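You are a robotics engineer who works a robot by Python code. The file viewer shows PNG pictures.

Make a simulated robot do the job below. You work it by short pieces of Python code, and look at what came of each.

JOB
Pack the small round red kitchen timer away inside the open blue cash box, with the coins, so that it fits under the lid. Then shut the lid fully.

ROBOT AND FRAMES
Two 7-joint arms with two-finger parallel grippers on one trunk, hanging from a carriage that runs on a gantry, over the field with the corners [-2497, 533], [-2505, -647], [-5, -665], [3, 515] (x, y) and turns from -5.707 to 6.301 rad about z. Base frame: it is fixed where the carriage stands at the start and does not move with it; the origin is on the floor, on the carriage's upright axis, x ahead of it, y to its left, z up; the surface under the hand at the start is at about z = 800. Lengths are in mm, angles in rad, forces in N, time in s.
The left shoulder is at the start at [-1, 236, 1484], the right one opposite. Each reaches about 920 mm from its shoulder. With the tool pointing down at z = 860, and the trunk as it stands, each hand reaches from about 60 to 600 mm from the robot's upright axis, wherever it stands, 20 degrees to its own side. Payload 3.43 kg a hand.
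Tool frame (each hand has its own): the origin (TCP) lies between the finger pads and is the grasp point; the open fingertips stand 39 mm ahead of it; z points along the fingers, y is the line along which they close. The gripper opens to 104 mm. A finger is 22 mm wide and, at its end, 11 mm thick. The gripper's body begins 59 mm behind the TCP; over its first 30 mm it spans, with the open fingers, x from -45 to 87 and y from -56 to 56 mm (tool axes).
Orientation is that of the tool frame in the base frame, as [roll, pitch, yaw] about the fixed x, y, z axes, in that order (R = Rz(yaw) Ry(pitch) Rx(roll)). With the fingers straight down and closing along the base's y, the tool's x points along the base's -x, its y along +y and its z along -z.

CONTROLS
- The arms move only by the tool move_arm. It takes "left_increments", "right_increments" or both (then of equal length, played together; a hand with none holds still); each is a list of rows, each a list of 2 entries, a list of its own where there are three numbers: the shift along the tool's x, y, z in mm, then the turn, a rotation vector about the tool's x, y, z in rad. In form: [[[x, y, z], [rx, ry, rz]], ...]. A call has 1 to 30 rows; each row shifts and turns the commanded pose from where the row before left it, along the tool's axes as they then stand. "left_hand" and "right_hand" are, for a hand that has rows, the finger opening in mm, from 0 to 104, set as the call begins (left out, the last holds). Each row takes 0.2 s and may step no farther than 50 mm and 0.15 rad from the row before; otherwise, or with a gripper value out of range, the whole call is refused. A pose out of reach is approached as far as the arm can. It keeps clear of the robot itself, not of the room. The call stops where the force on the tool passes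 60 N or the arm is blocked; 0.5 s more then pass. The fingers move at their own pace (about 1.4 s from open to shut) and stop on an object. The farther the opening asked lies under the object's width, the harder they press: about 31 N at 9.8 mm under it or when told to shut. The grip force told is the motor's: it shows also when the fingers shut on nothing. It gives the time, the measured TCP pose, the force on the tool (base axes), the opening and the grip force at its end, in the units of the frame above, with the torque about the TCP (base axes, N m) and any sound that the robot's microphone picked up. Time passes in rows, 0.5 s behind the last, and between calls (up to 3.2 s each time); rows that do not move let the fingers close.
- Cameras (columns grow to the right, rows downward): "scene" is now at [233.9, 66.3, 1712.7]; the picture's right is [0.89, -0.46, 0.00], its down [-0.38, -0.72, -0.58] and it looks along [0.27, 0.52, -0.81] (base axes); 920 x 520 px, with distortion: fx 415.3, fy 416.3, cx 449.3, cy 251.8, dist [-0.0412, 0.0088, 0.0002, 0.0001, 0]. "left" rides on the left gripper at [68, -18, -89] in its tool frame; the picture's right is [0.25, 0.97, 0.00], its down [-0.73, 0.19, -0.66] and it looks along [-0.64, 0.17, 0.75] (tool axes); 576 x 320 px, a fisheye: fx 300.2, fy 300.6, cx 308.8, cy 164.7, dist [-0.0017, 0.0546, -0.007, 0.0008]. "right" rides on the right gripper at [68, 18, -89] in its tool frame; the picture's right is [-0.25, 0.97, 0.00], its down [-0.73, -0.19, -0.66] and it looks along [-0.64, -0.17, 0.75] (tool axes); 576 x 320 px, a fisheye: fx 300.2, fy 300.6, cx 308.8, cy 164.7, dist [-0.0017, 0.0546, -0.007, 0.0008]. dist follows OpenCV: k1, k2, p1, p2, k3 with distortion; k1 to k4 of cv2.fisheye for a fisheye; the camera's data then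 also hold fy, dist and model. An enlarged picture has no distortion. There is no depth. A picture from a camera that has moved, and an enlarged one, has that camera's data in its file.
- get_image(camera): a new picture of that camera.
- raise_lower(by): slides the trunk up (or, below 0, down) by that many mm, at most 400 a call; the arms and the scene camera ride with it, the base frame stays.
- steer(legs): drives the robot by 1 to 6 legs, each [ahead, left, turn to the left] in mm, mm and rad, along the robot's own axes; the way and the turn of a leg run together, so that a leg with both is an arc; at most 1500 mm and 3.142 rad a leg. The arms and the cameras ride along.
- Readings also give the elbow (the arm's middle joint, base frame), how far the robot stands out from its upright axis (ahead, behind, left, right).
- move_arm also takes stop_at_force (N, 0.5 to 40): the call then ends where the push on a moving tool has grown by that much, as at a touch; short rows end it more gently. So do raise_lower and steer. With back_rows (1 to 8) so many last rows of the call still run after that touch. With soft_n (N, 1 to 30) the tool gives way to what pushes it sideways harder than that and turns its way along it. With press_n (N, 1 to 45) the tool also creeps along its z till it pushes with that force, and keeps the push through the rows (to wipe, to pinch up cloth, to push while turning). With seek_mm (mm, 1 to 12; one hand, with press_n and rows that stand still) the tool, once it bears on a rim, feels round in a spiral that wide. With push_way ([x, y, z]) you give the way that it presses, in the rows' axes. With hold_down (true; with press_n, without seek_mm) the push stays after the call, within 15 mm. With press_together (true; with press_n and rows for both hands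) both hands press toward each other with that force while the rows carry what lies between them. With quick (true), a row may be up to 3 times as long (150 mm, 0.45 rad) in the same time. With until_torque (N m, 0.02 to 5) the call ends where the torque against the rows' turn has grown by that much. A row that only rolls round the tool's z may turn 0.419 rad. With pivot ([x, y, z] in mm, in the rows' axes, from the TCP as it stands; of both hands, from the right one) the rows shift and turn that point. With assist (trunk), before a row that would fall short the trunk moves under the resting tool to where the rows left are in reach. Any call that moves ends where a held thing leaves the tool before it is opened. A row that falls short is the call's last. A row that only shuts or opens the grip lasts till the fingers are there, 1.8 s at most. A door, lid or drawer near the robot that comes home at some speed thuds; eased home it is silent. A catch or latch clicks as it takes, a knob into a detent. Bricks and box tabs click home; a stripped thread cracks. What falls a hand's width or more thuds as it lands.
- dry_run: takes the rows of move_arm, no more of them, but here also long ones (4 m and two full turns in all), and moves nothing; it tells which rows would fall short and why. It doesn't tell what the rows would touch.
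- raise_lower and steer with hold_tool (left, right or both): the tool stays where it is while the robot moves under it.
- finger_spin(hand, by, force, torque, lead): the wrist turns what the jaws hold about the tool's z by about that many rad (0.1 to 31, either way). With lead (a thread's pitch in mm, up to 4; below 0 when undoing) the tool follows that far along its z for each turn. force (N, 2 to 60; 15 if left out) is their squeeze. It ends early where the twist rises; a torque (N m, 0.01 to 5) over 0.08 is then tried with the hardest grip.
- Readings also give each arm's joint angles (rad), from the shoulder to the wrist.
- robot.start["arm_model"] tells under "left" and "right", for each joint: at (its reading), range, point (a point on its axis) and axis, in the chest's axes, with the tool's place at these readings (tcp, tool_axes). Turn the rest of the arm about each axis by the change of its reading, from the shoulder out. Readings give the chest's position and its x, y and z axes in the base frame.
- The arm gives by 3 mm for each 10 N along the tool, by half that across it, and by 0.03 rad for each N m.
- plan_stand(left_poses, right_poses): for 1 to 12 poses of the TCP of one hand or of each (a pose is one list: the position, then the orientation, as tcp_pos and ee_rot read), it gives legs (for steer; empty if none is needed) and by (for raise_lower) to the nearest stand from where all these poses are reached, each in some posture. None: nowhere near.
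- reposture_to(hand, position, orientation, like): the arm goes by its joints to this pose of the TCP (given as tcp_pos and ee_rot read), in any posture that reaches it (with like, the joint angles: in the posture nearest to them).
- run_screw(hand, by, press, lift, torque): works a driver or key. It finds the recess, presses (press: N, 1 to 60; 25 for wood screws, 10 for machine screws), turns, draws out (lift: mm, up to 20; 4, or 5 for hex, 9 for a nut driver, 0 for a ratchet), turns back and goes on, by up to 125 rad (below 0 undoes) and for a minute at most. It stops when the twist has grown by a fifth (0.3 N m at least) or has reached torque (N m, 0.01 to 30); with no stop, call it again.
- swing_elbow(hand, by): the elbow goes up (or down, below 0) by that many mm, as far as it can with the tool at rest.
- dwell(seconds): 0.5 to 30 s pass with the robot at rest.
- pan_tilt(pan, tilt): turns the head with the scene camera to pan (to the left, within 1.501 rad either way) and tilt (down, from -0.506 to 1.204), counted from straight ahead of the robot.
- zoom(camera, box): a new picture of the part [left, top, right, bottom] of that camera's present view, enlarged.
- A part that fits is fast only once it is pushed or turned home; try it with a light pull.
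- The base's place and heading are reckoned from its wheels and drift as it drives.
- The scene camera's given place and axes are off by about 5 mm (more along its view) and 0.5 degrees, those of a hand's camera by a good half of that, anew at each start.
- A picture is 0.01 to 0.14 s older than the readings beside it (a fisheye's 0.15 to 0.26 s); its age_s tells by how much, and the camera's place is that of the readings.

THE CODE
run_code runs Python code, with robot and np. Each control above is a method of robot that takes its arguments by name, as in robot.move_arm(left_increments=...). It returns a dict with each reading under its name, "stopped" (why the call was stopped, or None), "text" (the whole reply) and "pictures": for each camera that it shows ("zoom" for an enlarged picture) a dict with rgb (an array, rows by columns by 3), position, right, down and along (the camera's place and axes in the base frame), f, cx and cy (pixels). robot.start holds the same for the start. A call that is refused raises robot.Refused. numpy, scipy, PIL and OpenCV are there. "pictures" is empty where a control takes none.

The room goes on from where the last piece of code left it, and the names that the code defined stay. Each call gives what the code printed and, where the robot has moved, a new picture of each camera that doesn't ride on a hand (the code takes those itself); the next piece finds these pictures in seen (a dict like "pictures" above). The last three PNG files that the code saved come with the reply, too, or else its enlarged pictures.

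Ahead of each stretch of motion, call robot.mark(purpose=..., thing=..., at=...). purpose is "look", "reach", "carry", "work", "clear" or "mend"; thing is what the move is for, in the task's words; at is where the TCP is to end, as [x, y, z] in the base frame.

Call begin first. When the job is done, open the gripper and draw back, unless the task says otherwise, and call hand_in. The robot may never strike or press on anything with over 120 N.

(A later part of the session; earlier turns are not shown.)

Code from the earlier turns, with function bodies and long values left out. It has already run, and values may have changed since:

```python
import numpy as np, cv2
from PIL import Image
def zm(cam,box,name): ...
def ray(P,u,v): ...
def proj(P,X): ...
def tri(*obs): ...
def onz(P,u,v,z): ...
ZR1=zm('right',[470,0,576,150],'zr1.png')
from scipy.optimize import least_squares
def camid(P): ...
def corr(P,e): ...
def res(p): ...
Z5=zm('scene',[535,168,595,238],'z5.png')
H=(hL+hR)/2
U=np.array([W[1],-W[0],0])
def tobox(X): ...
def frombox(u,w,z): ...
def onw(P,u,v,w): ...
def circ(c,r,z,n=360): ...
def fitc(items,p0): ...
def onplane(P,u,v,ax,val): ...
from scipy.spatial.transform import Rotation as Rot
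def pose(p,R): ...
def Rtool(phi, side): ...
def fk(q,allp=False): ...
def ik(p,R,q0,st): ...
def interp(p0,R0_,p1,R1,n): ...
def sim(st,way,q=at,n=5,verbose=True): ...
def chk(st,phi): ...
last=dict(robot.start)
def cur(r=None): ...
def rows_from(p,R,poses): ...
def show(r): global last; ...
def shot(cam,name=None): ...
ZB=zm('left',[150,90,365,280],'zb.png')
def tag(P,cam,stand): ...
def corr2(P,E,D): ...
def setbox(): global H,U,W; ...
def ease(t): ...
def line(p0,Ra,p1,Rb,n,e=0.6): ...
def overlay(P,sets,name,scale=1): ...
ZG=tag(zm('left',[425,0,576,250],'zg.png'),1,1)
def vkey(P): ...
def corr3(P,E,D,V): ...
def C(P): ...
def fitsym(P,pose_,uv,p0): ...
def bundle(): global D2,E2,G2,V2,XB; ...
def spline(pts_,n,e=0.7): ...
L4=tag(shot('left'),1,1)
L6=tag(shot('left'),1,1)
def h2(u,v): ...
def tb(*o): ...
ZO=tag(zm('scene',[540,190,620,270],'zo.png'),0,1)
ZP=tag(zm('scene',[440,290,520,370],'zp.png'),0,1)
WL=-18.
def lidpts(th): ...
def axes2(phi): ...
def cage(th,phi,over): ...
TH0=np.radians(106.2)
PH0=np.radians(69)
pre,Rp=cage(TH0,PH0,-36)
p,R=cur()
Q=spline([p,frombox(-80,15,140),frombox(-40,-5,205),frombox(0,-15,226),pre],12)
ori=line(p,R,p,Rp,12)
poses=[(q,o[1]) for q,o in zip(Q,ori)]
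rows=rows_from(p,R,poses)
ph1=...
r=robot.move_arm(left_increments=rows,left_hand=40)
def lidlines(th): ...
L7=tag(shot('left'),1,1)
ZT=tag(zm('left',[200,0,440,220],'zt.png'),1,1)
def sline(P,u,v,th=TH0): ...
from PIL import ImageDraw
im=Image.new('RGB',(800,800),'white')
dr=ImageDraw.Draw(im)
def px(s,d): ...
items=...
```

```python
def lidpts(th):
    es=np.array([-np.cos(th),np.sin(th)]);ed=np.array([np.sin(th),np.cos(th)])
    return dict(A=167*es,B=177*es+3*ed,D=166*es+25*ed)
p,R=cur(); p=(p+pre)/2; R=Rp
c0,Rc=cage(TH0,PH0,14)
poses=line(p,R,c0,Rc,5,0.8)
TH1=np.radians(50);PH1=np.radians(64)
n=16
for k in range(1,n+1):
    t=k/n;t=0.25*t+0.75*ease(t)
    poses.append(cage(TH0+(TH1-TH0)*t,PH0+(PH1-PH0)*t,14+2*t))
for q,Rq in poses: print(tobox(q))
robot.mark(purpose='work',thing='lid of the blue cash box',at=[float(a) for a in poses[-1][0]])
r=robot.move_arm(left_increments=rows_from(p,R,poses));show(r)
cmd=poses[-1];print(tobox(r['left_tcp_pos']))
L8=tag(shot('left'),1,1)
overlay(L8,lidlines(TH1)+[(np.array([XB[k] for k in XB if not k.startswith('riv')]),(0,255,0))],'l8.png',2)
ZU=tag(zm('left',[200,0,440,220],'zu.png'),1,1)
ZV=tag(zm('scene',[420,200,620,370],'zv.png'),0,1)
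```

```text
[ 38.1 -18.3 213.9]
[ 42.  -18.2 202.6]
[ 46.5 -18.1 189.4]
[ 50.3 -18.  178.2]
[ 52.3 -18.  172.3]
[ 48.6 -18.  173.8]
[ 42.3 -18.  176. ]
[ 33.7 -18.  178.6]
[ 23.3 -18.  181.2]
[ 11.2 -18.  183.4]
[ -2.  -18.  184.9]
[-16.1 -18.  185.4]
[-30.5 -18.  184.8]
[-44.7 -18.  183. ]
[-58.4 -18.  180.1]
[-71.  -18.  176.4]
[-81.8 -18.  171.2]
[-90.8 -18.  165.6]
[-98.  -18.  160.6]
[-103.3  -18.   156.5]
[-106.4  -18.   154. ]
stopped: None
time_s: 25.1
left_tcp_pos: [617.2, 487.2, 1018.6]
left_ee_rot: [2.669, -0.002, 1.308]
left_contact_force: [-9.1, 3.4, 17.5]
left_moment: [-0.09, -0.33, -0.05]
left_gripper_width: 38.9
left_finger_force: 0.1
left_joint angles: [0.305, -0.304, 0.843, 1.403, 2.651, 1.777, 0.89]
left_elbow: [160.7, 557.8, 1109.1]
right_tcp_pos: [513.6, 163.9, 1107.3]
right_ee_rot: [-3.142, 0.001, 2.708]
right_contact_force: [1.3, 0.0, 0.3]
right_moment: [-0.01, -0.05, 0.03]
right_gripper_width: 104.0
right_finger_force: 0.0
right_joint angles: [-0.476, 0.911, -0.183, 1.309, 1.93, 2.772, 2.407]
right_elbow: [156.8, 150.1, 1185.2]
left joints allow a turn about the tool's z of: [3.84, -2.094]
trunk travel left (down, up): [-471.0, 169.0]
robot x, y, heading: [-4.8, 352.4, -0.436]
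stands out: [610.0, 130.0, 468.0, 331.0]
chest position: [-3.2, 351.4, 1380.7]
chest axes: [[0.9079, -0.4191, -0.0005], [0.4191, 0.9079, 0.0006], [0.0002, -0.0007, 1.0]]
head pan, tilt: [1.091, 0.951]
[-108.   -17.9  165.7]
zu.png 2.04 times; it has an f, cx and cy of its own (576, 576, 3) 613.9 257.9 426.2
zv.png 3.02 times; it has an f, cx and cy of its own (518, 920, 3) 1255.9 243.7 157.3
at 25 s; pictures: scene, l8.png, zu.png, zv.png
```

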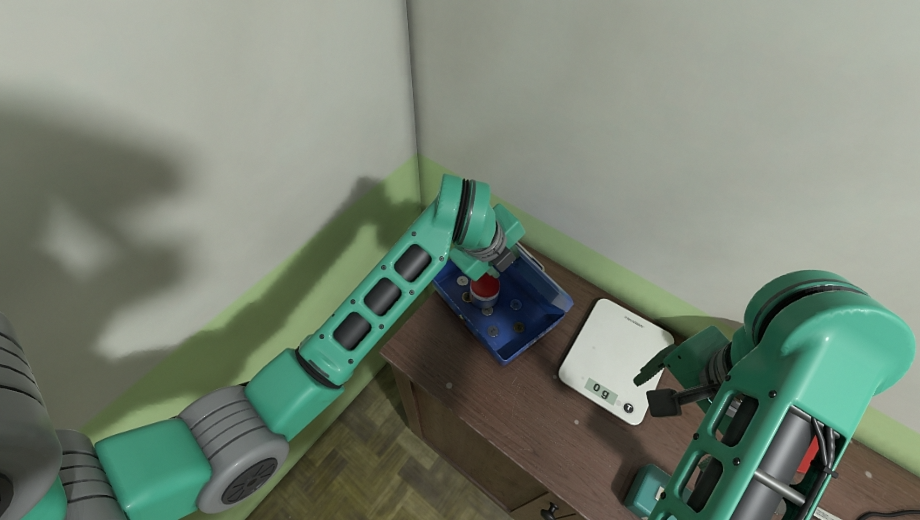

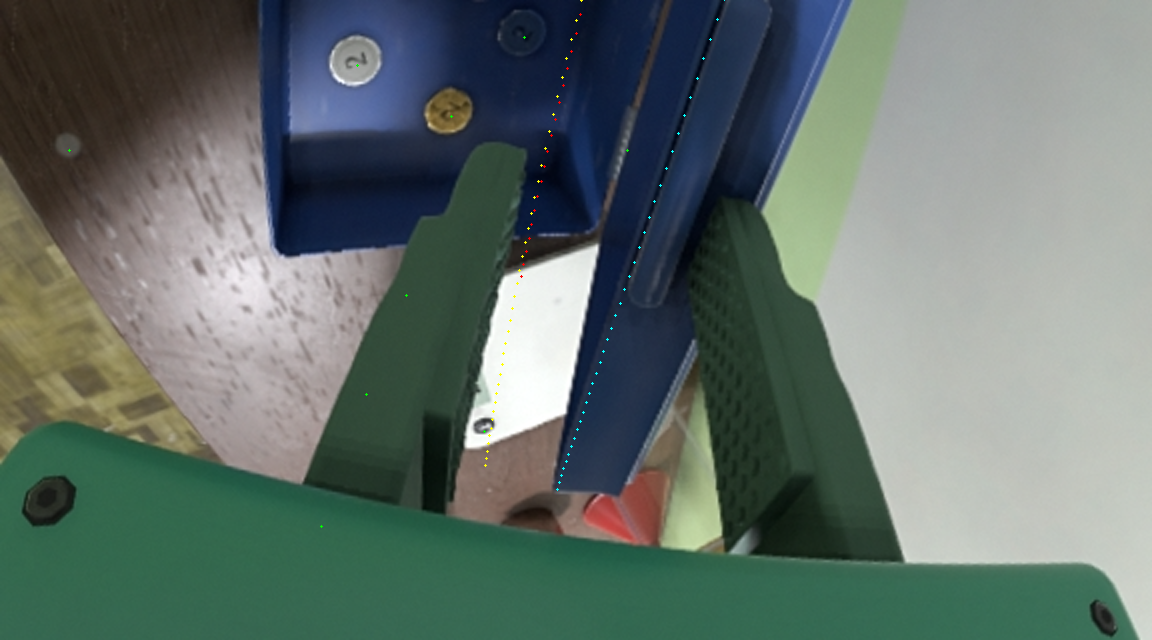

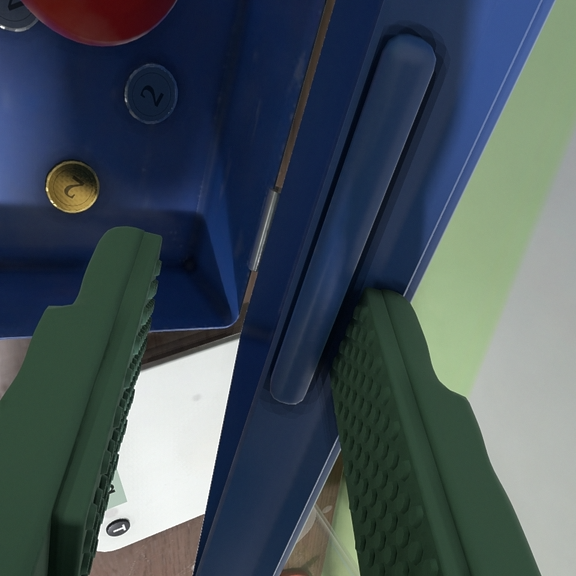

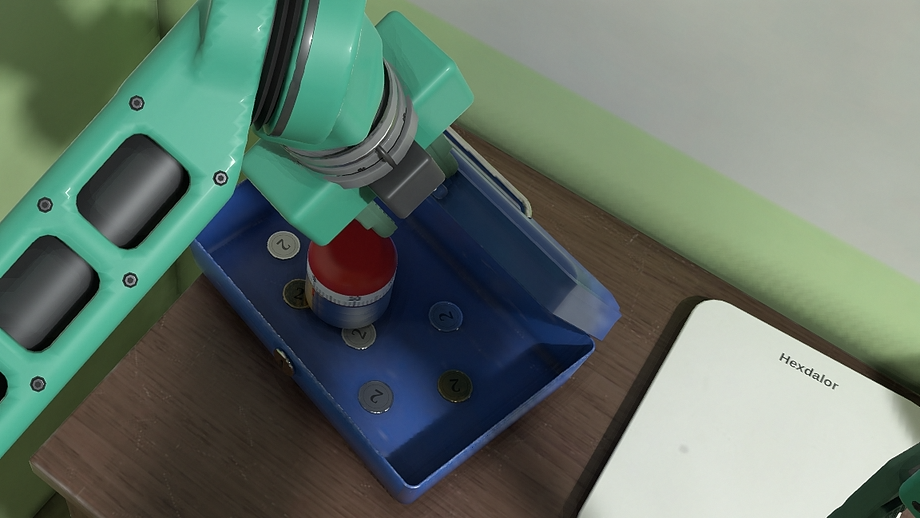

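```python
ZW=tag(zm('left',[10,0,330,260],'zw.png'),1,1)
ZX=tag(zm('scene',[490,225,585,330],'zx.png'),0,1)
ZY=tag(zm('right',[440,0,576,130],'zy.png'),2,1)
def fitcam(P,marks):
    Q0=corr2(P,E2,D2)
    def mk(e,Q=Q0):
        Q=dict(Q);R=Rot.from_rotvec(e[3:]).as_matrix();Q['position']=Q['position']+e[:3]
        for k in('right','down','along'):Q[k]=R@Q[k]
        return Q
    def f(e):
        r=list(e/[3,3,3,.004,.004,.004])
        for k,(PP,u,v) in marks.items(): r+=list((proj(mk(e,corr2(PP,E2,D2)),XB[k])[0]-[u,v])/PP['f']/0.0015)
        return r
    s=least_squares(f,np.zeros(6));V2[vkey(P)]=s.x;print('cam shift',s.x.round(4),np.round(s.fun[6:],1));return s.x
e=fitcam(L8,{'c6':(ZU,151,93),'c8':(ZU,72,186),'T':(ZU,118,527),'hingeR':(ZU,265,230),'c7':(L8,*h2(355.5,60.5)),'spot':(L8,*h2(68,145))})
print('lip R on w=-33.7',onw(ZU,287,397,-33.7),' lip L on w=33.7',onw(ZU,411,44,33.7))
print('rim corner',onw(L8,*h2(555,489),-120),'top corner',onw(L8,*h2(628,490),-120))
p,R=cur()
for y in(-19.5,19.5): print(y,tobox(p+R@[0,y,39]),tobox(p+e[:3]+R@[0,y,39]))
```

```text
zw.png 1.14 times; it has an f, cx and cy of its own (576, 576, 3) 342.2 549.0 358.4
zx.png 4.91 times; it has an f, cx and cy of its own (518, 920, 3) 2040.3 24.7 131.8
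zy.png 2.25 times; it has an f, cx and cy of its own (576, 576, 3) 674.3 -315.9 603.9
cam shift [ 0.5109 -1.123   1.5903 -0.0029 -0.     -0.0035] [-0.3 -0.3  0.5 -0.3 -1.   0.8  0.   0.2  0.2 -0.4  0.4  0.5]
lip R on w=-33.7 [-85.1 -33.7 151.8]  lip L on w=33.7 [-79.3  33.7 143.2]
rim corner [ -87.6 -120.   145. ] top corner [ -63.5 -120.   152.7]
-19.5 [-107.6  -17.8  122.1] [-106.8  -18.7  123.7]
19.5 [-72.8 -17.8 139.8] [-72.1 -18.7 141.4]
at 25 s; pictures: zw.png, zx.png, zy.png
```

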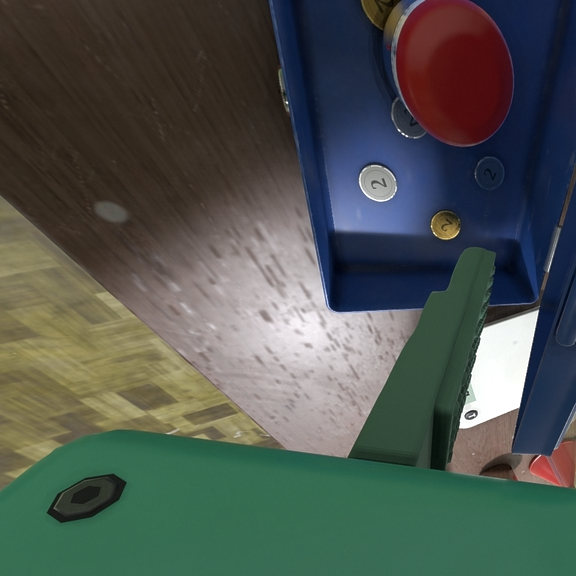

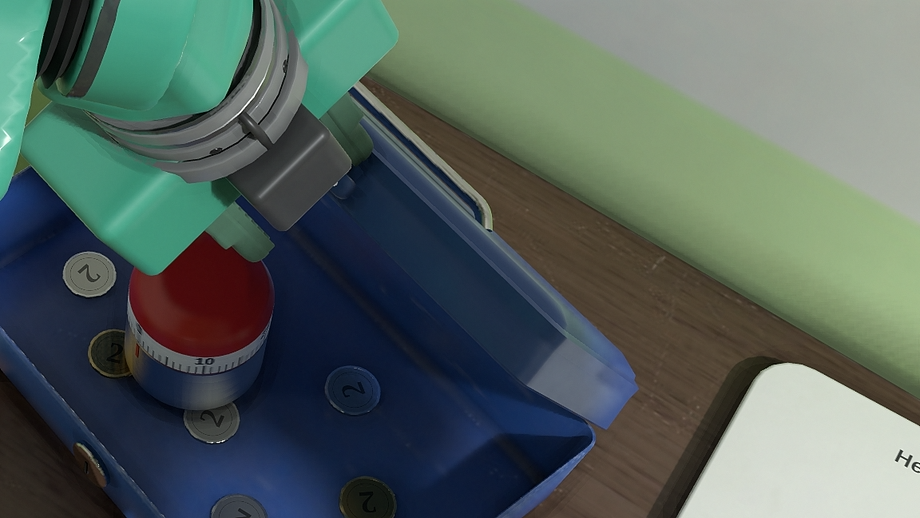

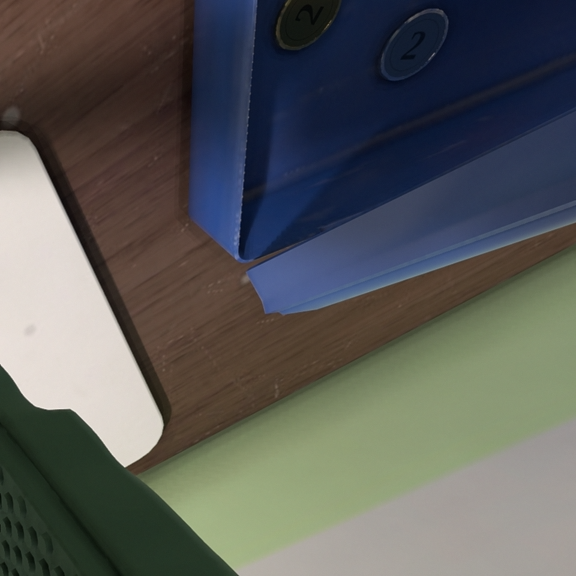

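```python
def tippose(tip,phi,y):
    # pose whose fingertip point (0,y,39) lies at tip=(u,z) of the box's frame
    R=Rtool(phi,1);return frombox(tip[0],WL,tip[1])-R@np.array([0,y,39.]),R
pc,Rc=cmd
tip_c=tobox(pc+Rc@[0,19.5,39])[[0,2]];tip_m=np.array([-72.8,139.8]);rho=tip_m/np.linalg.norm(tip_m)
tip_e=tip_m+2.5*rho
print(tip_c,tip_m,tip_e)
PH2=np.radians(50)
poses=[tippose(tip_c+(tip_e-tip_c)*b,PH1+(PH2-PH1)*a,19.5) for a,b in zip((.2,.48,.75,.93,1,1),(.2,.38,.55,.72,.88,1))]
for q,Rq in poses:
    f=tobox(q+Rq@[0,-15,39]);b=tobox(q+Rq@[0,15,39]);print(tobox(q),'front',f,np.hypot(f[0],f[2]).round(1),'back',b,np.hypot(b[0],b[2]).round(1))
rows=rows_from(pc,Rc,poses)
print(robot.dry_run(left_increments=rows)['text'])
st=(-3.6,350.8,-0.4326,1376.8);q=np.array(last['left_joint angles'])
for ph in(50,55,60,63):
    for tip in[(-72,142),(-130,90),(-160,30),(-170,-5)]:
        qq,e=ik(*tippose(tip,np.radians(ph),-25),q,st);print(ph,tip,qq.round(2),round(e,1))
```

```text
[-71.8 127.5] [-72.8 139.8] [-73.95468009 142.01736643]
[-108.1  -18.   155.2] front [-102.5  -18.   113.8] 153.2 back [-76.2 -18.  128.2] 149.1
[-110.1  -18.   155.3] front [-101.6  -18.   114.4] 153.0 back [-76.4 -18.  130.6] 151.3
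[-111.9  -18.   155.2] front [-100.7  -18.   115. ] 152.9 back [-76.6 -18.  132.8] 153.3
[-113.1  -18.   156. ] front [-100.2  -18.   116.2] 153.4 back [-76.8 -18.  135.1] 155.4
[-113.7  -18.   157.6] front [-100.1  -18.   118.1] 154.8 back [-77.1 -18.  137.4] 157.6
[-114.   -18.   159.4] front [-100.4  -18.   119.8] 156.3 back [-77.4 -18.  139.1] 159.2
every row is in reach
50 (-72, 142) [ 0.31 -0.31  0.79  1.48  2.8   1.51  0.99] 0.0
50 (-130, 90) [ 0.34 -0.47  0.64  1.69  2.86  1.39  1.  ] 0.0
50 (-160, 30) [ 0.33 -0.12 -0.23  2.14  2.86  1.31  1.04] 8.5
50 (-170, -5) [ 0.31 -0.16 -0.23  2.08  2.86  1.2   1.11] 16.1
55 (-72, 142) [ 0.31 -0.25  0.82  1.41  2.73  1.64  0.95] 0.0
55 (-130, 90) [ 0.33 -0.47  0.77  1.57  2.8   1.51  0.97] 0.0
55 (-160, 30) [ 0.34 -0.45  0.5   1.71  2.86  1.37  1.  ] 0.0
55 (-170, -5) [ 0.34 -0.11 -0.22  2.05  2.86  1.33  1.02] 3.8
60 (-72, 142) [ 0.3  -0.18  0.84  1.33  2.67  1.76  0.91] 0.0
60 (-130, 90) [ 0.32 -0.41  0.8   1.5   2.73  1.64  0.93] 0.0
60 (-160, 30) [ 0.33 -0.5   0.72  1.53  2.81  1.46  0.98] 0.0
60 (-170, -5) [ 0.34 -0.51  0.68  1.5   2.85  1.35  1.  ] 0.0
63 (-72, 142) [ 0.3  -0.14  0.84  1.27  2.63  1.83  0.88] 0.0
63 (-130, 90) [ 0.32 -0.37  0.82  1.45  2.69  1.71  0.91] 0.0
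63 (-160, 30) [ 0.33 -0.46  0.74  1.49  2.76  1.54  0.96] 0.0
63 (-170, -5) [ 0.33 -0.48  0.69  1.47  2.81  1.43  0.99] 0.0
at 25 s; pictures: scene
```

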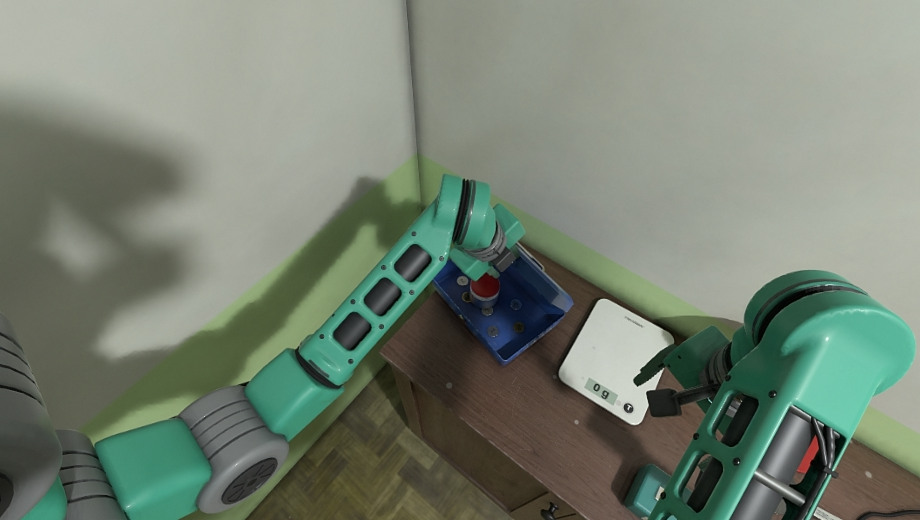

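```python
robot.mark(purpose='mend',thing='lid of the blue cash box',at=[float(a) for a in poses[-1][0]])
r=robot.move_arm(left_increments=rows+[[[0,0,0],[0,0,0]]]*2,left_hand=30);show(r)
cmd=poses[-1];print(tobox(r['left_tcp_pos']),tobox(cmd[0]))
L9=tag(shot('left'),1,1)
overlay(L9,lidlines(np.radians(55))+[(np.array([XB[k] for k in XB if not k.startswith('riv')]),(0,255,0))],'l9.png',2)
ZU2=tag(zm('left',[200,0,440,220],'zu2.png'),1,1)
ZV2=tag(zm('scene',[420,200,620,370],'zv2.png'),0,1)
```

```text
stopped: None
time_s: 26.7
left_tcp_pos: [611.3, 488.6, 1012.0]
left_ee_rot: [2.446, 0.004, 1.307]
left_contact_force: [-1.2, -0.8, -0.6]
left_mean force: [-0.58, -0.53, -0.95]
left_moment: [0.01, 0.05, -0.02]
left_gripper_width: 30.0
left_finger_force: 1.0
left_joint angles: [0.328, -0.44, 0.754, 1.581, 2.843, 1.433, 1.002]
left_elbow: [110.9, 564.0, 1088.8]
right_tcp_pos: [513.6, 163.8, 1107.8]
right_ee_rot: [-3.142, 0.001, 2.708]
right_contact_force: [0.5, 1.2, 0.4]
right_mean force: [0.11, 0.02, 0.18]
right_moment: [0.0, -0.04, -0.04]
right_gripper_width: 104.0
right_finger_force: 0.0
right_joint angles: [-0.476, 0.911, -0.183, 1.309, 1.929, 2.773, 2.405]
right_elbow: [163.8, 151.1, 1188.4]
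left joints allow a turn about the tool's z of: [4.014, -1.92]
trunk travel left (down, up): [-471.0, 169.0]
robot x, y, heading: [-4.7, 352.3, -0.436]
stands out: [611.0, 148.0, 464.0, 331.0]
chest position: [-4.4, 351.5, 1381.2]
chest axes: [[0.9079, -0.4193, -0.0001], [0.4193, 0.9079, -0.0001], [0.0002, 0.0, 1.0]]
head pan, tilt: [1.091, 0.951]
[-114.   -18.   159.1] [-114.   -18.   159.4]
zu2.png 2.04 times; it has an f, cx and cy of its own (576, 576, 3) 613.9 257.9 426.2
zv2.png 3.02 times; it has an f, cx and cy of its own (518, 920, 3) 1255.9 243.7 157.3
at 27 s; pictures: scene, l9.png, zu2.png, zv2.png
```

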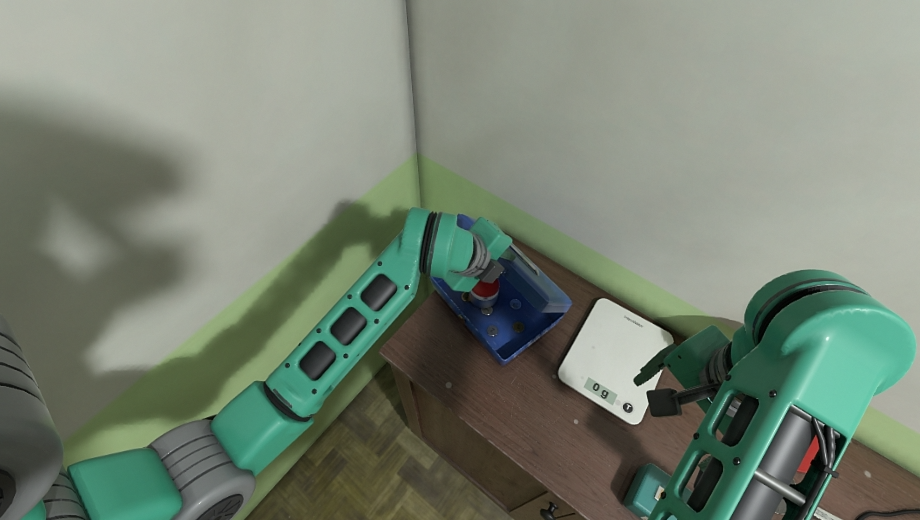

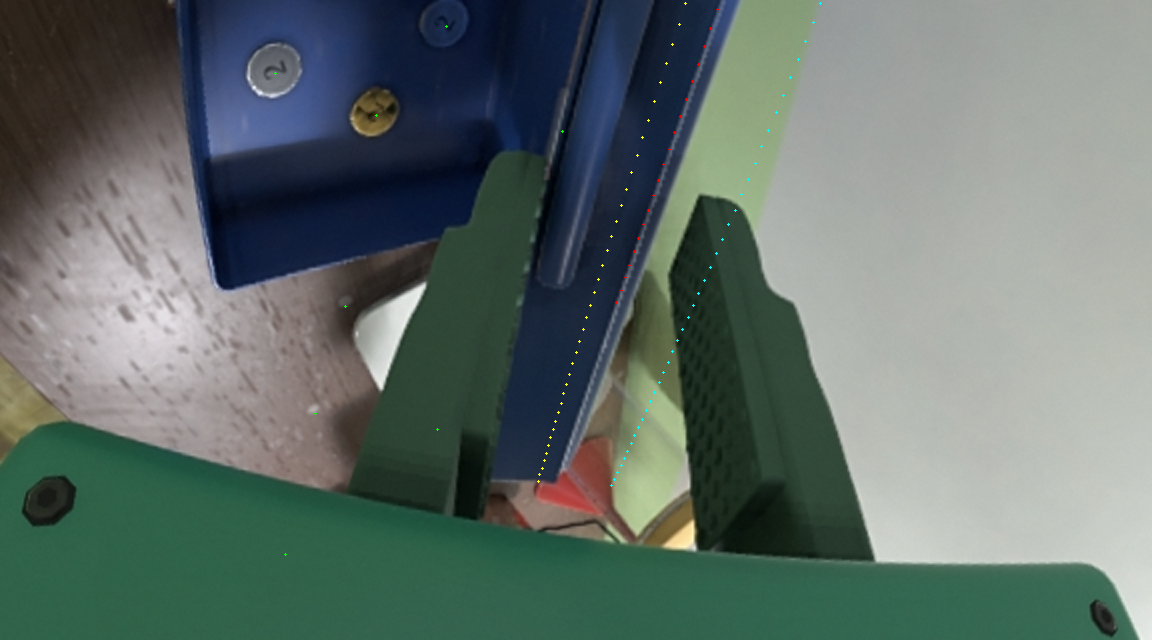

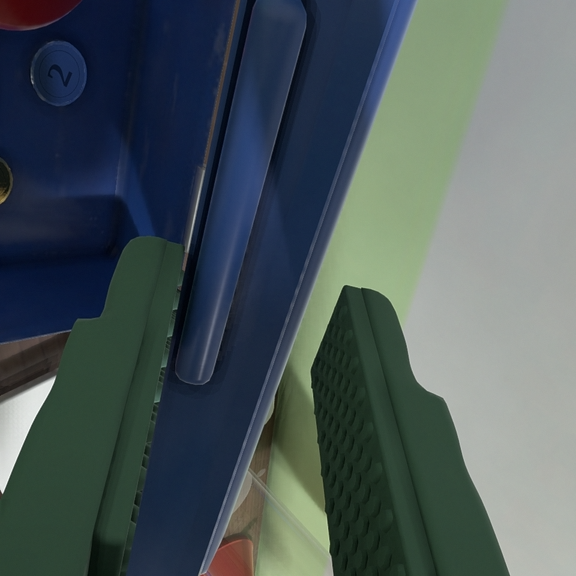

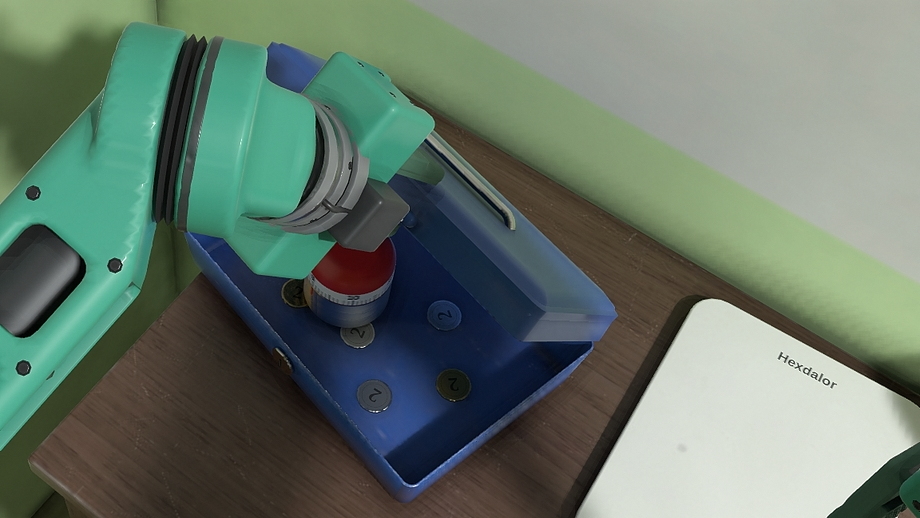

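```python
ZX2=tag(zm('scene',[490,245,585,330],'zx2.png'),0,1)
e=fitcam(L9,{'c6':(ZU2,58,73),'c8':(L9,*h2(374,112)),'c7':(L9,*h2(274,69))})
def uz(P,u,v):
    o,d=ray(C(P),u,v);o2=np.array([(o-H)@U,(o-H)[2]]);d2=np.array([d@U,d[2]]);return o2,d2/np.linalg.norm(d2)
def cross2(ls):
    A=np.zeros((2,2));b=np.zeros(2)
    for o,d in ls:
        M=np.eye(2)-np.outer(d,d);A+=M;b+=M@o
    x=np.linalg.solve(A,b);return x.round(1),[round(float(abs(d[0]*(x-o)[1]-d[1]*(x-o)[0])),1) for o,d in ls]
print('front rim',cross2([uz(L4,*h2(222,130)),uz(L6,*h2(339,100)),uz(L9,*h2(185,100)),uz(ZP,480,305),uz(ZB,350,133),uz(ZG,330,68),uz(L7,*h2(35,100))]))
print('rim corner',onw(L9,*h2(493,478),-120),'top corner',onw(L9,*h2(556,480),-120))
```

```text
zx2.png 6.07 times; it has an f, cx and cy of its own (518, 920, 3) 2519.5 -77.5 41.3
cam shift [ 0.0152 -1.2272  1.0615 -0.0011  0.0004  0.0016] [-0.3 -0.2  0.8  0.1 -0.2  0.3]
front rim (array([-168.6,   -1. ]), [0.6, 0.6, 0.4, 0.2, 0.4, 0.6, 1.4])
rim corner [-107.1 -120.   129.7] top corner [ -89.  -120.   140.3]
at 27 s; pictures: zx2.png
```

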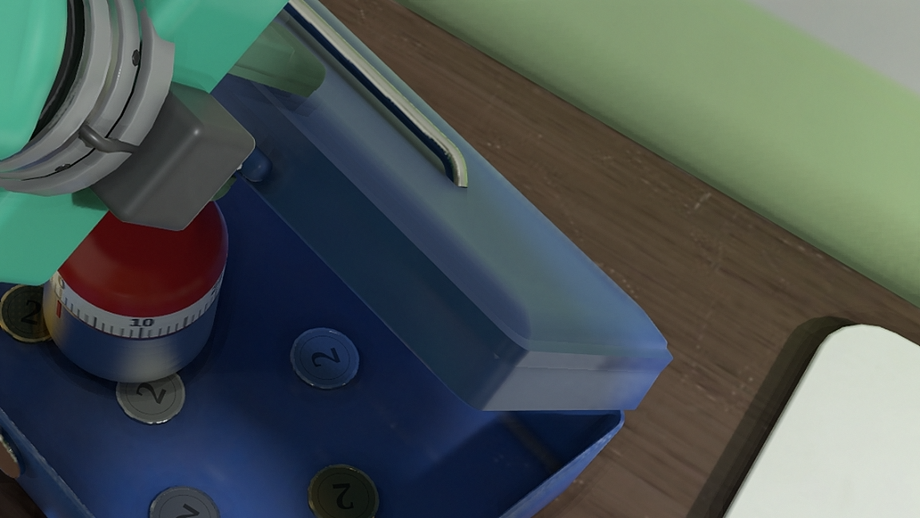

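```python
X,e,_=tb((ZX2,259,170),(ZU2,194,378));th=np.radians(50.4)
def sd(X,th): return np.round([-X[0]*np.cos(th)+X[2]*np.sin(th),X[0]*np.sin(th)+X[2]*np.cos(th)],1)
print('lip end',X,e,sd(X,th))
X,e,_=tb((ZX2,481,409),(L9,*h2(493,478)));print('corner',X,e,sd(X,th))
X,e,_=tb((ZX2,528,350),(L9,*h2(556,480)));print('top corner',X,e,sd(X,th))
print('handle foot',sd(onw(ZX2,462,186,-52),th),'handle top',sd(onw(ZX2,445,140,-42),th))
im=Image.new('RGB',(800,800),'white');dr=ImageDraw.Draw(im)
for s0 in range(150,191,5): dr.line([px(s0,-8),px(s0,32)],fill='#ddd');dr.text(px(s0,-7),str(s0),fill='black')
for d0 in range(-5,32,5): dr.line([px(150,d0),px(190,d0)],fill='#ddd');dr.text(px(150,d0),str(d0),fill='black')
t2=np.radians(58.7)
items=[('ZT rim',ZT,(207,200),'red',TH0),('ZT lip lo',ZT,(219,200),'orange',TH0),('ZT lip hi',ZT,(258,200),'orange',TH0),('ZT top',ZT,(282,200),'red',TH0),
('ZO lip hi',ZO,(330,113),'cyan',TH0),('Z5 lip hi',Z5,(585,322),'lime',TH0),
('ZU2 rim',ZU2,(207,170),'blue',th),('ZU2 lip lo',ZU2,(212,200),'purple',th),('ZU2 lip hi',ZU2,(260,200),'purple',th),('ZU2 top',ZU2,(343,200),'blue',th),
('ZU rim',ZU,(323,200),'green',t2),('ZU lip lo',ZU,(329,200),'magenta',t2),('ZU lip hi',ZU,(382,200),'magenta',t2),
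('ZX2 rim',ZX2,(370,310),'black',th),('ZX2 lip hi',ZX2,(268,160),'brown',th),('ZX2 lip lo',ZX2,(250,181),'brown',th)]
for nm,P,uv,col,t_ in items:
    o,d=sline(P,*uv,th=t_);t=(168-o[0])/d[0];c=o+t*d
    dr.line([px(*(c-60*d)),px(*(c+60*d))],fill=col);dr.text(px(*(c-(9+np.random.rand()*8)*d)),nm,fill=col)
im.save('sec.png')
```

```text
lip end [-107.2  -33.7  137. ] [0.1, 0.1] [173.9   4.7]
corner [-105.  -125.4  126.9] [0.2, 0.2] [164.7  -0. ]
top corner [ -87.7 -123.1  138.8] [0.4, 0.4] [162.8  20.9]
handle foot [76.1 26.6] handle top [89.5 35.5]
at 27 s; pictures: sec.png
```

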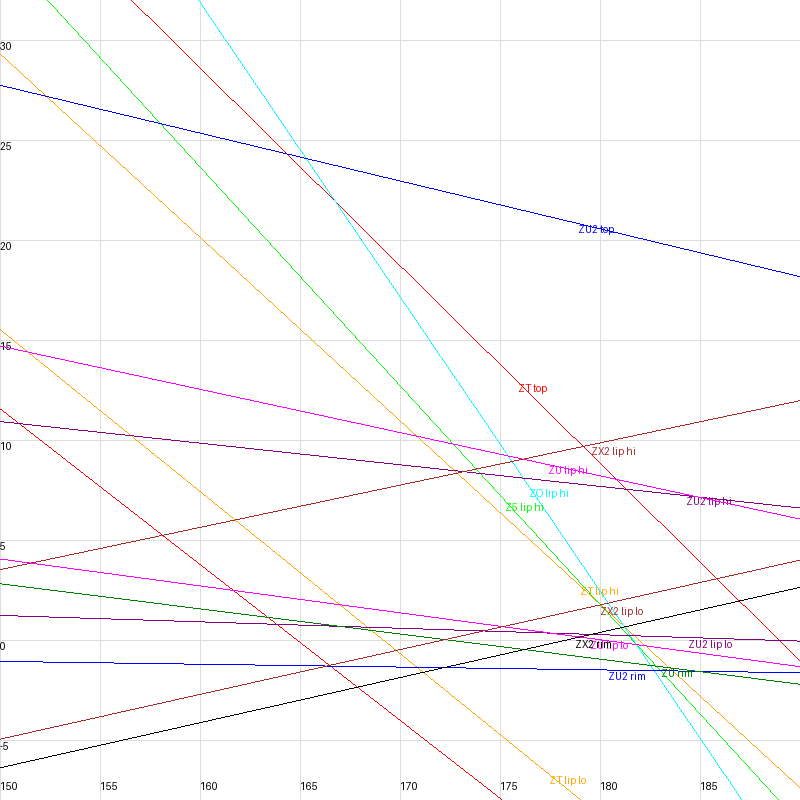

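```python
o,d=sline(ZX2,380,80,th=th);print('handle bar at s=86: d=',(o+d*(86-o[0])/d[0]).round(1), 'at d=32',(o+d*(32-o[1])/d[1]).round(1))
from scipy.optimize import brentq
def lid_on(T,phi):
    t,n=axes2(phi)
    def f(a):
        es=np.array([-np.cos(a),np.sin(a)]);ed=np.array([np.sin(a),np.cos(a)])
        return min((172*es+4.5*ed)@n-4,(168*es-1*ed)@n)-np.array(T)@n
    a=brentq(f,-0.3,1.3);es=np.array([-np.cos(a),np.sin(a)]);ed=np.array([np.sin(a),np.cos(a)])
    return a,np.array(T)@t-(172*es+4.5*ed)@t,es,ed
G=70;PH3=np.radians(61)
T0=np.array([-100.4,119.8]);a0=np.arctan2(T0[1],-T0[0]);a1=np.radians(6.5)
n=15;poses=[];
for k in range(1,n+1):
    t=k/n;t=0.3*t+0.7*ease(t);a=a0+(a1-a0)*t;rr=156.3+(162-156.3)*t;phi=PH2+(PH3-PH2)*min(1,t*1.2)
    T=rr*np.array([-np.cos(a),np.sin(a)]);y=-(15+(G/2-15)*min(1,k/3.2))
    poses.append(tippose(T,phi,y))
    an,e,es,ed=lid_on(T,phi);b=T-2*y*axes2(phi)[1]
    print(T.round(1),tobox(poses[-1][0]),'lid',round(np.degrees(an),1),'overlap',round(e,1),'back tip s,d',round(b@es),round(b@ed))
fin=[(-164.5,13),(-167.5,8),(-170,3.5),(-171.7,-0.5),(-173,-4),(-174.5,-6.5),(-176,-8.5),(-177,-10.5),(-178,-12.5)]
for T in fin:
    an,e,es,ed=lid_on(T,PH3);b=np.array(T)+G*axes2(PH3)[1];print(T,'lid',round(np.degrees(an),1),'overlap',round(e,1),'back tip',b.round(1),round(b@es),round(b@ed))
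rows=rows_from(*cmd,poses)
print(robot.dry_run(left_increments=rows+rows_from(*poses[-1],[tippose(T,PH3,-G/2) for T in fin]))['text'])
```

```text
handle bar at s=86: d= [86.  34.5] at d=32 [69.8 32. ]
[-103.1  117.7] [-111.6  -18.   161.3] lid 49.2 overlap 15.7 back tip s,d 156 41
[-107.3  114.3] [-110.4  -18.   161.9] lid 47.4 overlap 15.6 back tip s,d 153 53
[-112.5  109.6] [-110.1  -18.   161.1] lid 45.1 overlap 15.6 back tip s,d 149 65
[-118.5  103.7] [-114.3  -18.   156. ] lid 42.3 overlap 15.7 back tip s,d 145 66
[-124.8   96.7] [-119.7  -18.   148.9] lid 39.1 overlap 15.7 back tip s,d 140 64
[-131.2   88.8] [-125.   -18.   140.8] lid 35.7 overlap 15.9 back tip s,d 135 62
[-137.3   80. ] [-130.1  -18.   131.9] lid 32.3 overlap 16.2 back tip s,d 131 58
[-142.9   70.7] [-134.6  -18.   122.4] lid 28.8 overlap 16.6 back tip s,d 126 55
[-147.8   61.1] [-138.4  -18.   112.6] lid 25.4 overlap 17.3 back tip s,d 122 50
[-151.9   51.6] [-141.5  -18.   102.9] lid 22.2 overlap 18.0 back tip s,d 118 46
[-155.1   42.5] [-143.8  -18.    93.7] lid 19.2 overlap 18.9 back tip s,d 114 42
[-157.6   34.3] [-145.8  -18.    85.4] lid 16.6 overlap 19.6 back tip s,d 112 38
[-159.3   27.3] [-147.6  -18.    78.4] lid 14.3 overlap 20.2 back tip s,d 110 35
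[-160.4   21.8] [-148.6  -18.    72.9] lid 12.6 overlap 20.7 back tip s,d 109 33
[-161.    18.3] [-149.3  -18.    69.4] lid 11.5 overlap 21.0 back tip s,d 108 31
(-164.5, 13) lid 8.6 overlap 17.3 back tip [-103.3   46.9] 109 31
(-167.5, 8) lid 5.8 overlap 13.7 back tip [-106.3   41.9] 110 31
(-170, 3.5) lid 3.3 overlap 10.2 back tip [-108.8   37.4] 111 31
(-171.7, -0.5) lid 1.2 overlap 7.6 back tip [-110.5   33.4] 111 31
(-173, -4) lid -0.7 overlap 5.2 back tip [-111.8   29.9] 111 31
(-174.5, -6.5) lid -2.4 overlap 2.1 back tip [-113.3   27.4] 112 32
(-176, -8.5) lid -4.1 overlap -1.3 back tip [-114.8   25.4] 113 33
(-177, -10.5) lid -5.5 overlap -3.8 back tip [-115.8   23.4] 113 34
(-178, -12.5) lid -7.0 overlap -6.6 back tip [-116.8   21.4] 113 35
every row is in reach
at 27 s; pictures: scene
```

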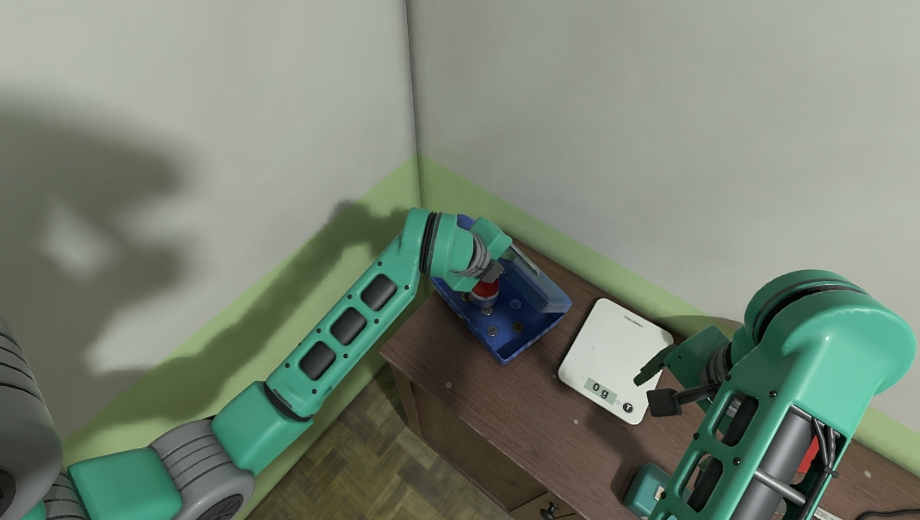

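```python
def T_of(a,phi,e):
    t,n=axes2(phi);es=np.array([-np.cos(a),np.sin(a)]);ed=np.array([np.sin(a),np.cos(a)])
    c=172*es+4.5*ed
    return min(c@n-4,(168*es-1*ed)@n)*n+(c@t+e)*t
a0=np.radians(50.4);a1=np.radians(8);n=16;poses=[]
for k in range(1,n+1):
    t=k/n;t=0.3*t+0.7*ease(t);a=a0+(a1-a0)*t;phi=PH2+(PH3-PH2)*t
    T=T_of(a,phi,15.7-2.2*t);y=-(15+(G/2-15)*min(1,k/3.5))
    poses.append(tippose(T,phi,y))
print(T,tobox(poses[-1][0]))
robot.mark(purpose='work',thing='lid of the blue cash box',at=[float(a) for a in poses[-1][0]])
r=robot.move_arm(left_increments=rows_from(*cmd,poses),left_hand=G);show(r)
cmd=poses[-1];p,R=cur();print(tobox(p),'front tip',tobox(p+R@[0,-G/2,39]))
L10=tag(shot('left'),1,1)
overlay(L10,lidlines(a1)+[(np.array([frombox(-168.6,w,-1) for w in np.linspace(-118,118,60)]),(255,0,255)),(np.array([XB[k] for k in ('spot','lock','sp2','sp3')]),(0,255,0))],'l10.png',2)
ZU3=tag(zm('left',[160,0,400,220],'zu3.png'),1,1)
ZV3=tag(zm('scene',[420,220,600,375],'zv3.png'),0,1)
```

```text
[-166.65337782   14.64737515] [-154.9  -18.    65.7]
stopped: None
time_s: 30.2
left_tcp_pos: [571.3, 498.4, 918.4]
left_ee_rot: [2.637, -0.001, 1.308]
left_contact_force: [-1.8, -0.1, -2.8]
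left_moment: [0.01, 0.01, 0.04]
left_gripper_width: 70.3
left_finger_force: 1.5
left_joint angles: [0.326, -0.459, 0.682, 1.497, 2.803, 1.45, 0.988]
left_elbow: [95.3, 561.0, 1086.2]
right_tcp_pos: [513.5, 163.7, 1107.6]
right_ee_rot: [-3.142, 0.001, 2.708]
right_contact_force: [-0.1, -1.0, 0.4]
right_moment: [-0.02, 0.04, 0.03]
right_gripper_width: 104.0
right_finger_force: 0.0
right_joint angles: [-0.476, 0.911, -0.183, 1.311, 1.929, 2.772, 2.405]
right_elbow: [163.8, 151.1, 1188.4]
left joints allow a turn about the tool's z of: [4.014, -1.92]
trunk travel left (down, up): [-471.0, 169.0]
robot x, y, heading: [-4.7, 352.3, -0.436]
stands out: [611.0, 151.0, 459.0, 332.0]
chest position: [-4.4, 351.5, 1381.2]
chest axes: [[0.9079, -0.4193, -0.0002], [0.4193, 0.9079, -0.0002], [0.0003, 0.0001, 1.0]]
head pan, tilt: [1.091, 0.951]
[-155.2  -19.    65.5] front tip [-167.   -18.9   14.4]
zu3.png 2.03 times; it has an f, cx and cy of its own (576, 576, 3) 608.4 364.3 427.7
zv3.png 3.32 times; it has an f, cx and cy of its own (518, 920, 3) 1378.6 256.5 105.9
at 30 s; pictures: scene, l10.png, zu3.png, zv3.png
```

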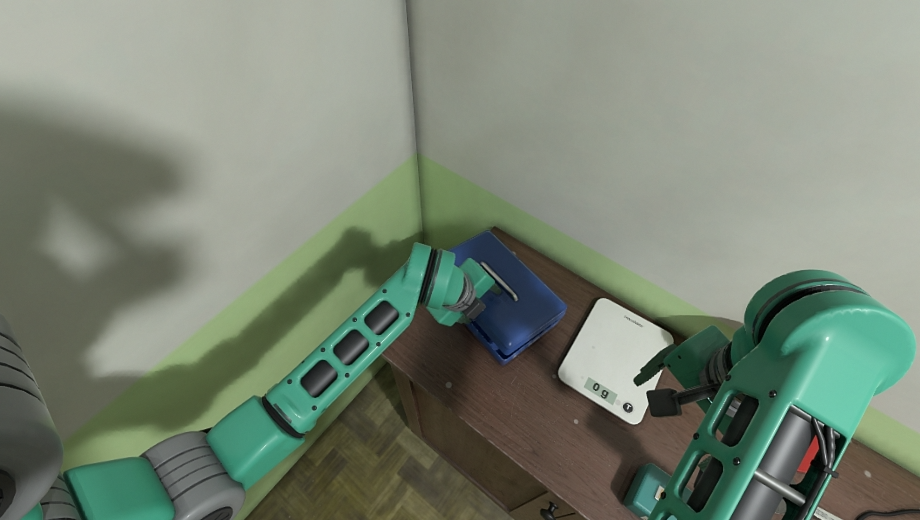

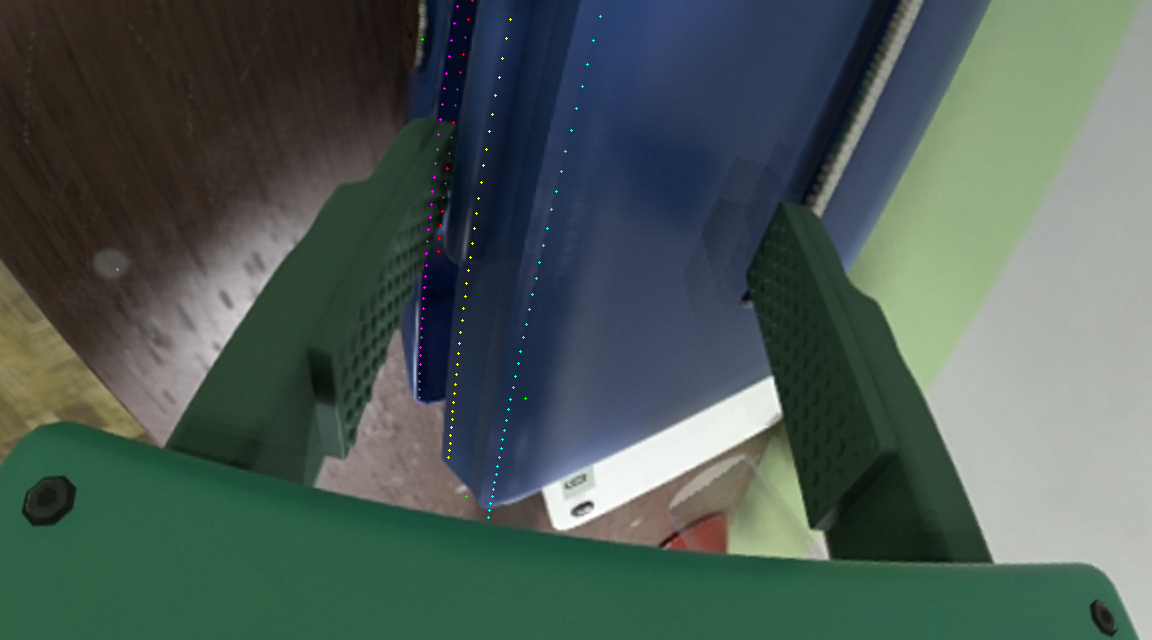

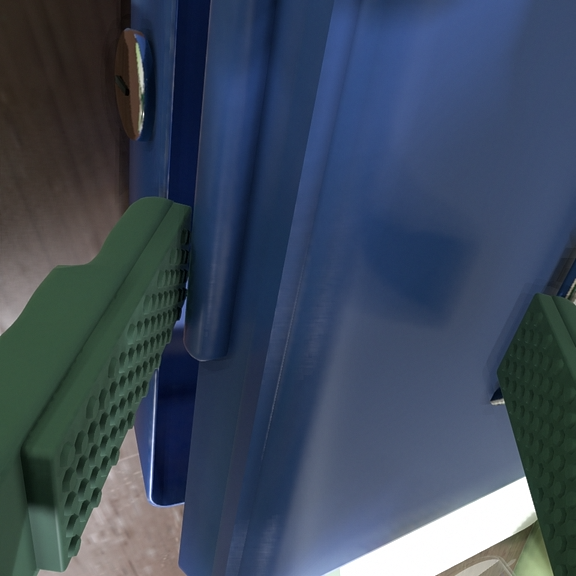

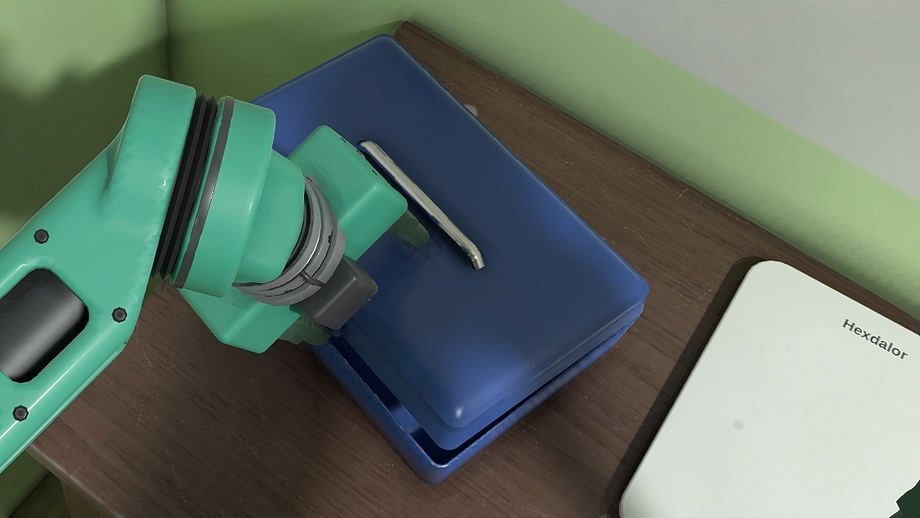

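```python
Ts=[T_of(np.radians(a),PH3,e) for a,e in[(6.5,12.7),(4.8,11.4),(3.2,10),(1.9,8.7),(0.8,7.6),(-0.2,6.5)]]+[(-174.3,-4.3),(-176,-5),(-176.5,-7),(-176.5,-9),(-176.5,-11),(-176.5,-13),(-176.5,-15)]
print(np.round(Ts,1))
poses=[tippose(T,PH3,-G/2) for T in Ts]
robot.mark(purpose='work',thing='lid of the blue cash box',at=[float(a) for a in poses[-4][0]])
r=robot.move_arm(left_increments=rows_from(*cmd,poses),stop_at_force=8);show(r)
p,R=cur();print(tobox(p),'front tip',tobox(p+R@[0,-G/2,39]),'back tip',tobox(p+R@[0,G/2,39]))
L11=tag(shot('left'),1,1)
overlay(L11,lidlines(0)+[(np.array([frombox(-168.6,w,-1) for w in np.linspace(-118,118,60)]),(255,0,255))],'l11.png',2)
ZU4=tag(zm('left',[160,0,400,220],'zu4.png'),1,1)
ZV4=tag(zm('scene',[455,285,585,375],'zv4.png'),0,1)
```

```text
[[-167.7   10.9]
 [-169.     7. ]
 [-170.1    3.4]
 [-171.     0.7]
 [-171.7   -1.7]
 [-172.4   -3.7]
 [-174.3   -4.3]
 [-176.    -5. ]
 [-176.5   -7. ]
 [-176.5   -9. ]
 [-176.5  -11. ]
 [-176.5  -13. ]
 [-176.5  -15. ]]
stopped: stopped in row 13 (left hand): the force on the tool changed by as much as was asked; the commanded pose now lies on the row's line, as far along as the tool got
time_s: 33.6
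left_tcp_pos: [563.5, 499.7, 893.8]
left_ee_rot: [2.633, -0.002, 1.308]
left_contact_force: [1.1, 0.2, 0.5]
left_moment: [-0.01, -0.02, 0.04]
left_gripper_width: 69.9
left_finger_force: 0.0
left_joint angles: [0.33, -0.476, 0.644, 1.496, 2.838, 1.372, 1.007]
left_elbow: [87.1, 566.6, 1082.8]
right_tcp_pos: [513.8, 163.8, 1107.7]
right_ee_rot: [-3.142, 0.001, 2.708]
right_contact_force: [-1.2, 0.7, 0.3]
right_moment: [0.01, 0.01, -0.03]
right_gripper_width: 104.0
right_finger_force: 0.1
right_joint angles: [-0.476, 0.911, -0.183, 1.309, 1.929, 2.773, 2.405]
right_elbow: [163.8, 151.1, 1188.4]
left joints allow a turn about the tool's z of: [4.014, -1.92]
trunk travel left (down, up): [-474.0, 166.0]
robot x, y, heading: [-4.7, 352.3, -0.436]
stands out: [611.0, 153.0, 457.0, 331.0]
chest position: [-4.1, 351.5, 1381.1]
chest axes: [[0.9078, -0.4193, 0.0001], [0.4193, 0.9078, 0.0], [-0.0001, 0.0, 1.0]]
head pan, tilt: [1.091, 0.951]
heard: click
stopped in row 13 (left hand): the force on the tool changed by as much as was asked; the commanded pose now lies on the row's line, as far along as the tool got
[-163.1  -19.8   40.9] front tip [-174.6  -19.7  -10.2] back tip [-113.5  -19.7   23.9]
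zu4.png 2.03 times; it has an f, cx and cy of its own (576, 576, 3) 608.4 364.3 427.7
zv4.png 5.71 times; it has an f, cx and cy of its own (518, 920, 3) 2371.2 53.3 -189.5
at 34 s; pictures: scene, l11.png, zu4.png, zv4.png
```

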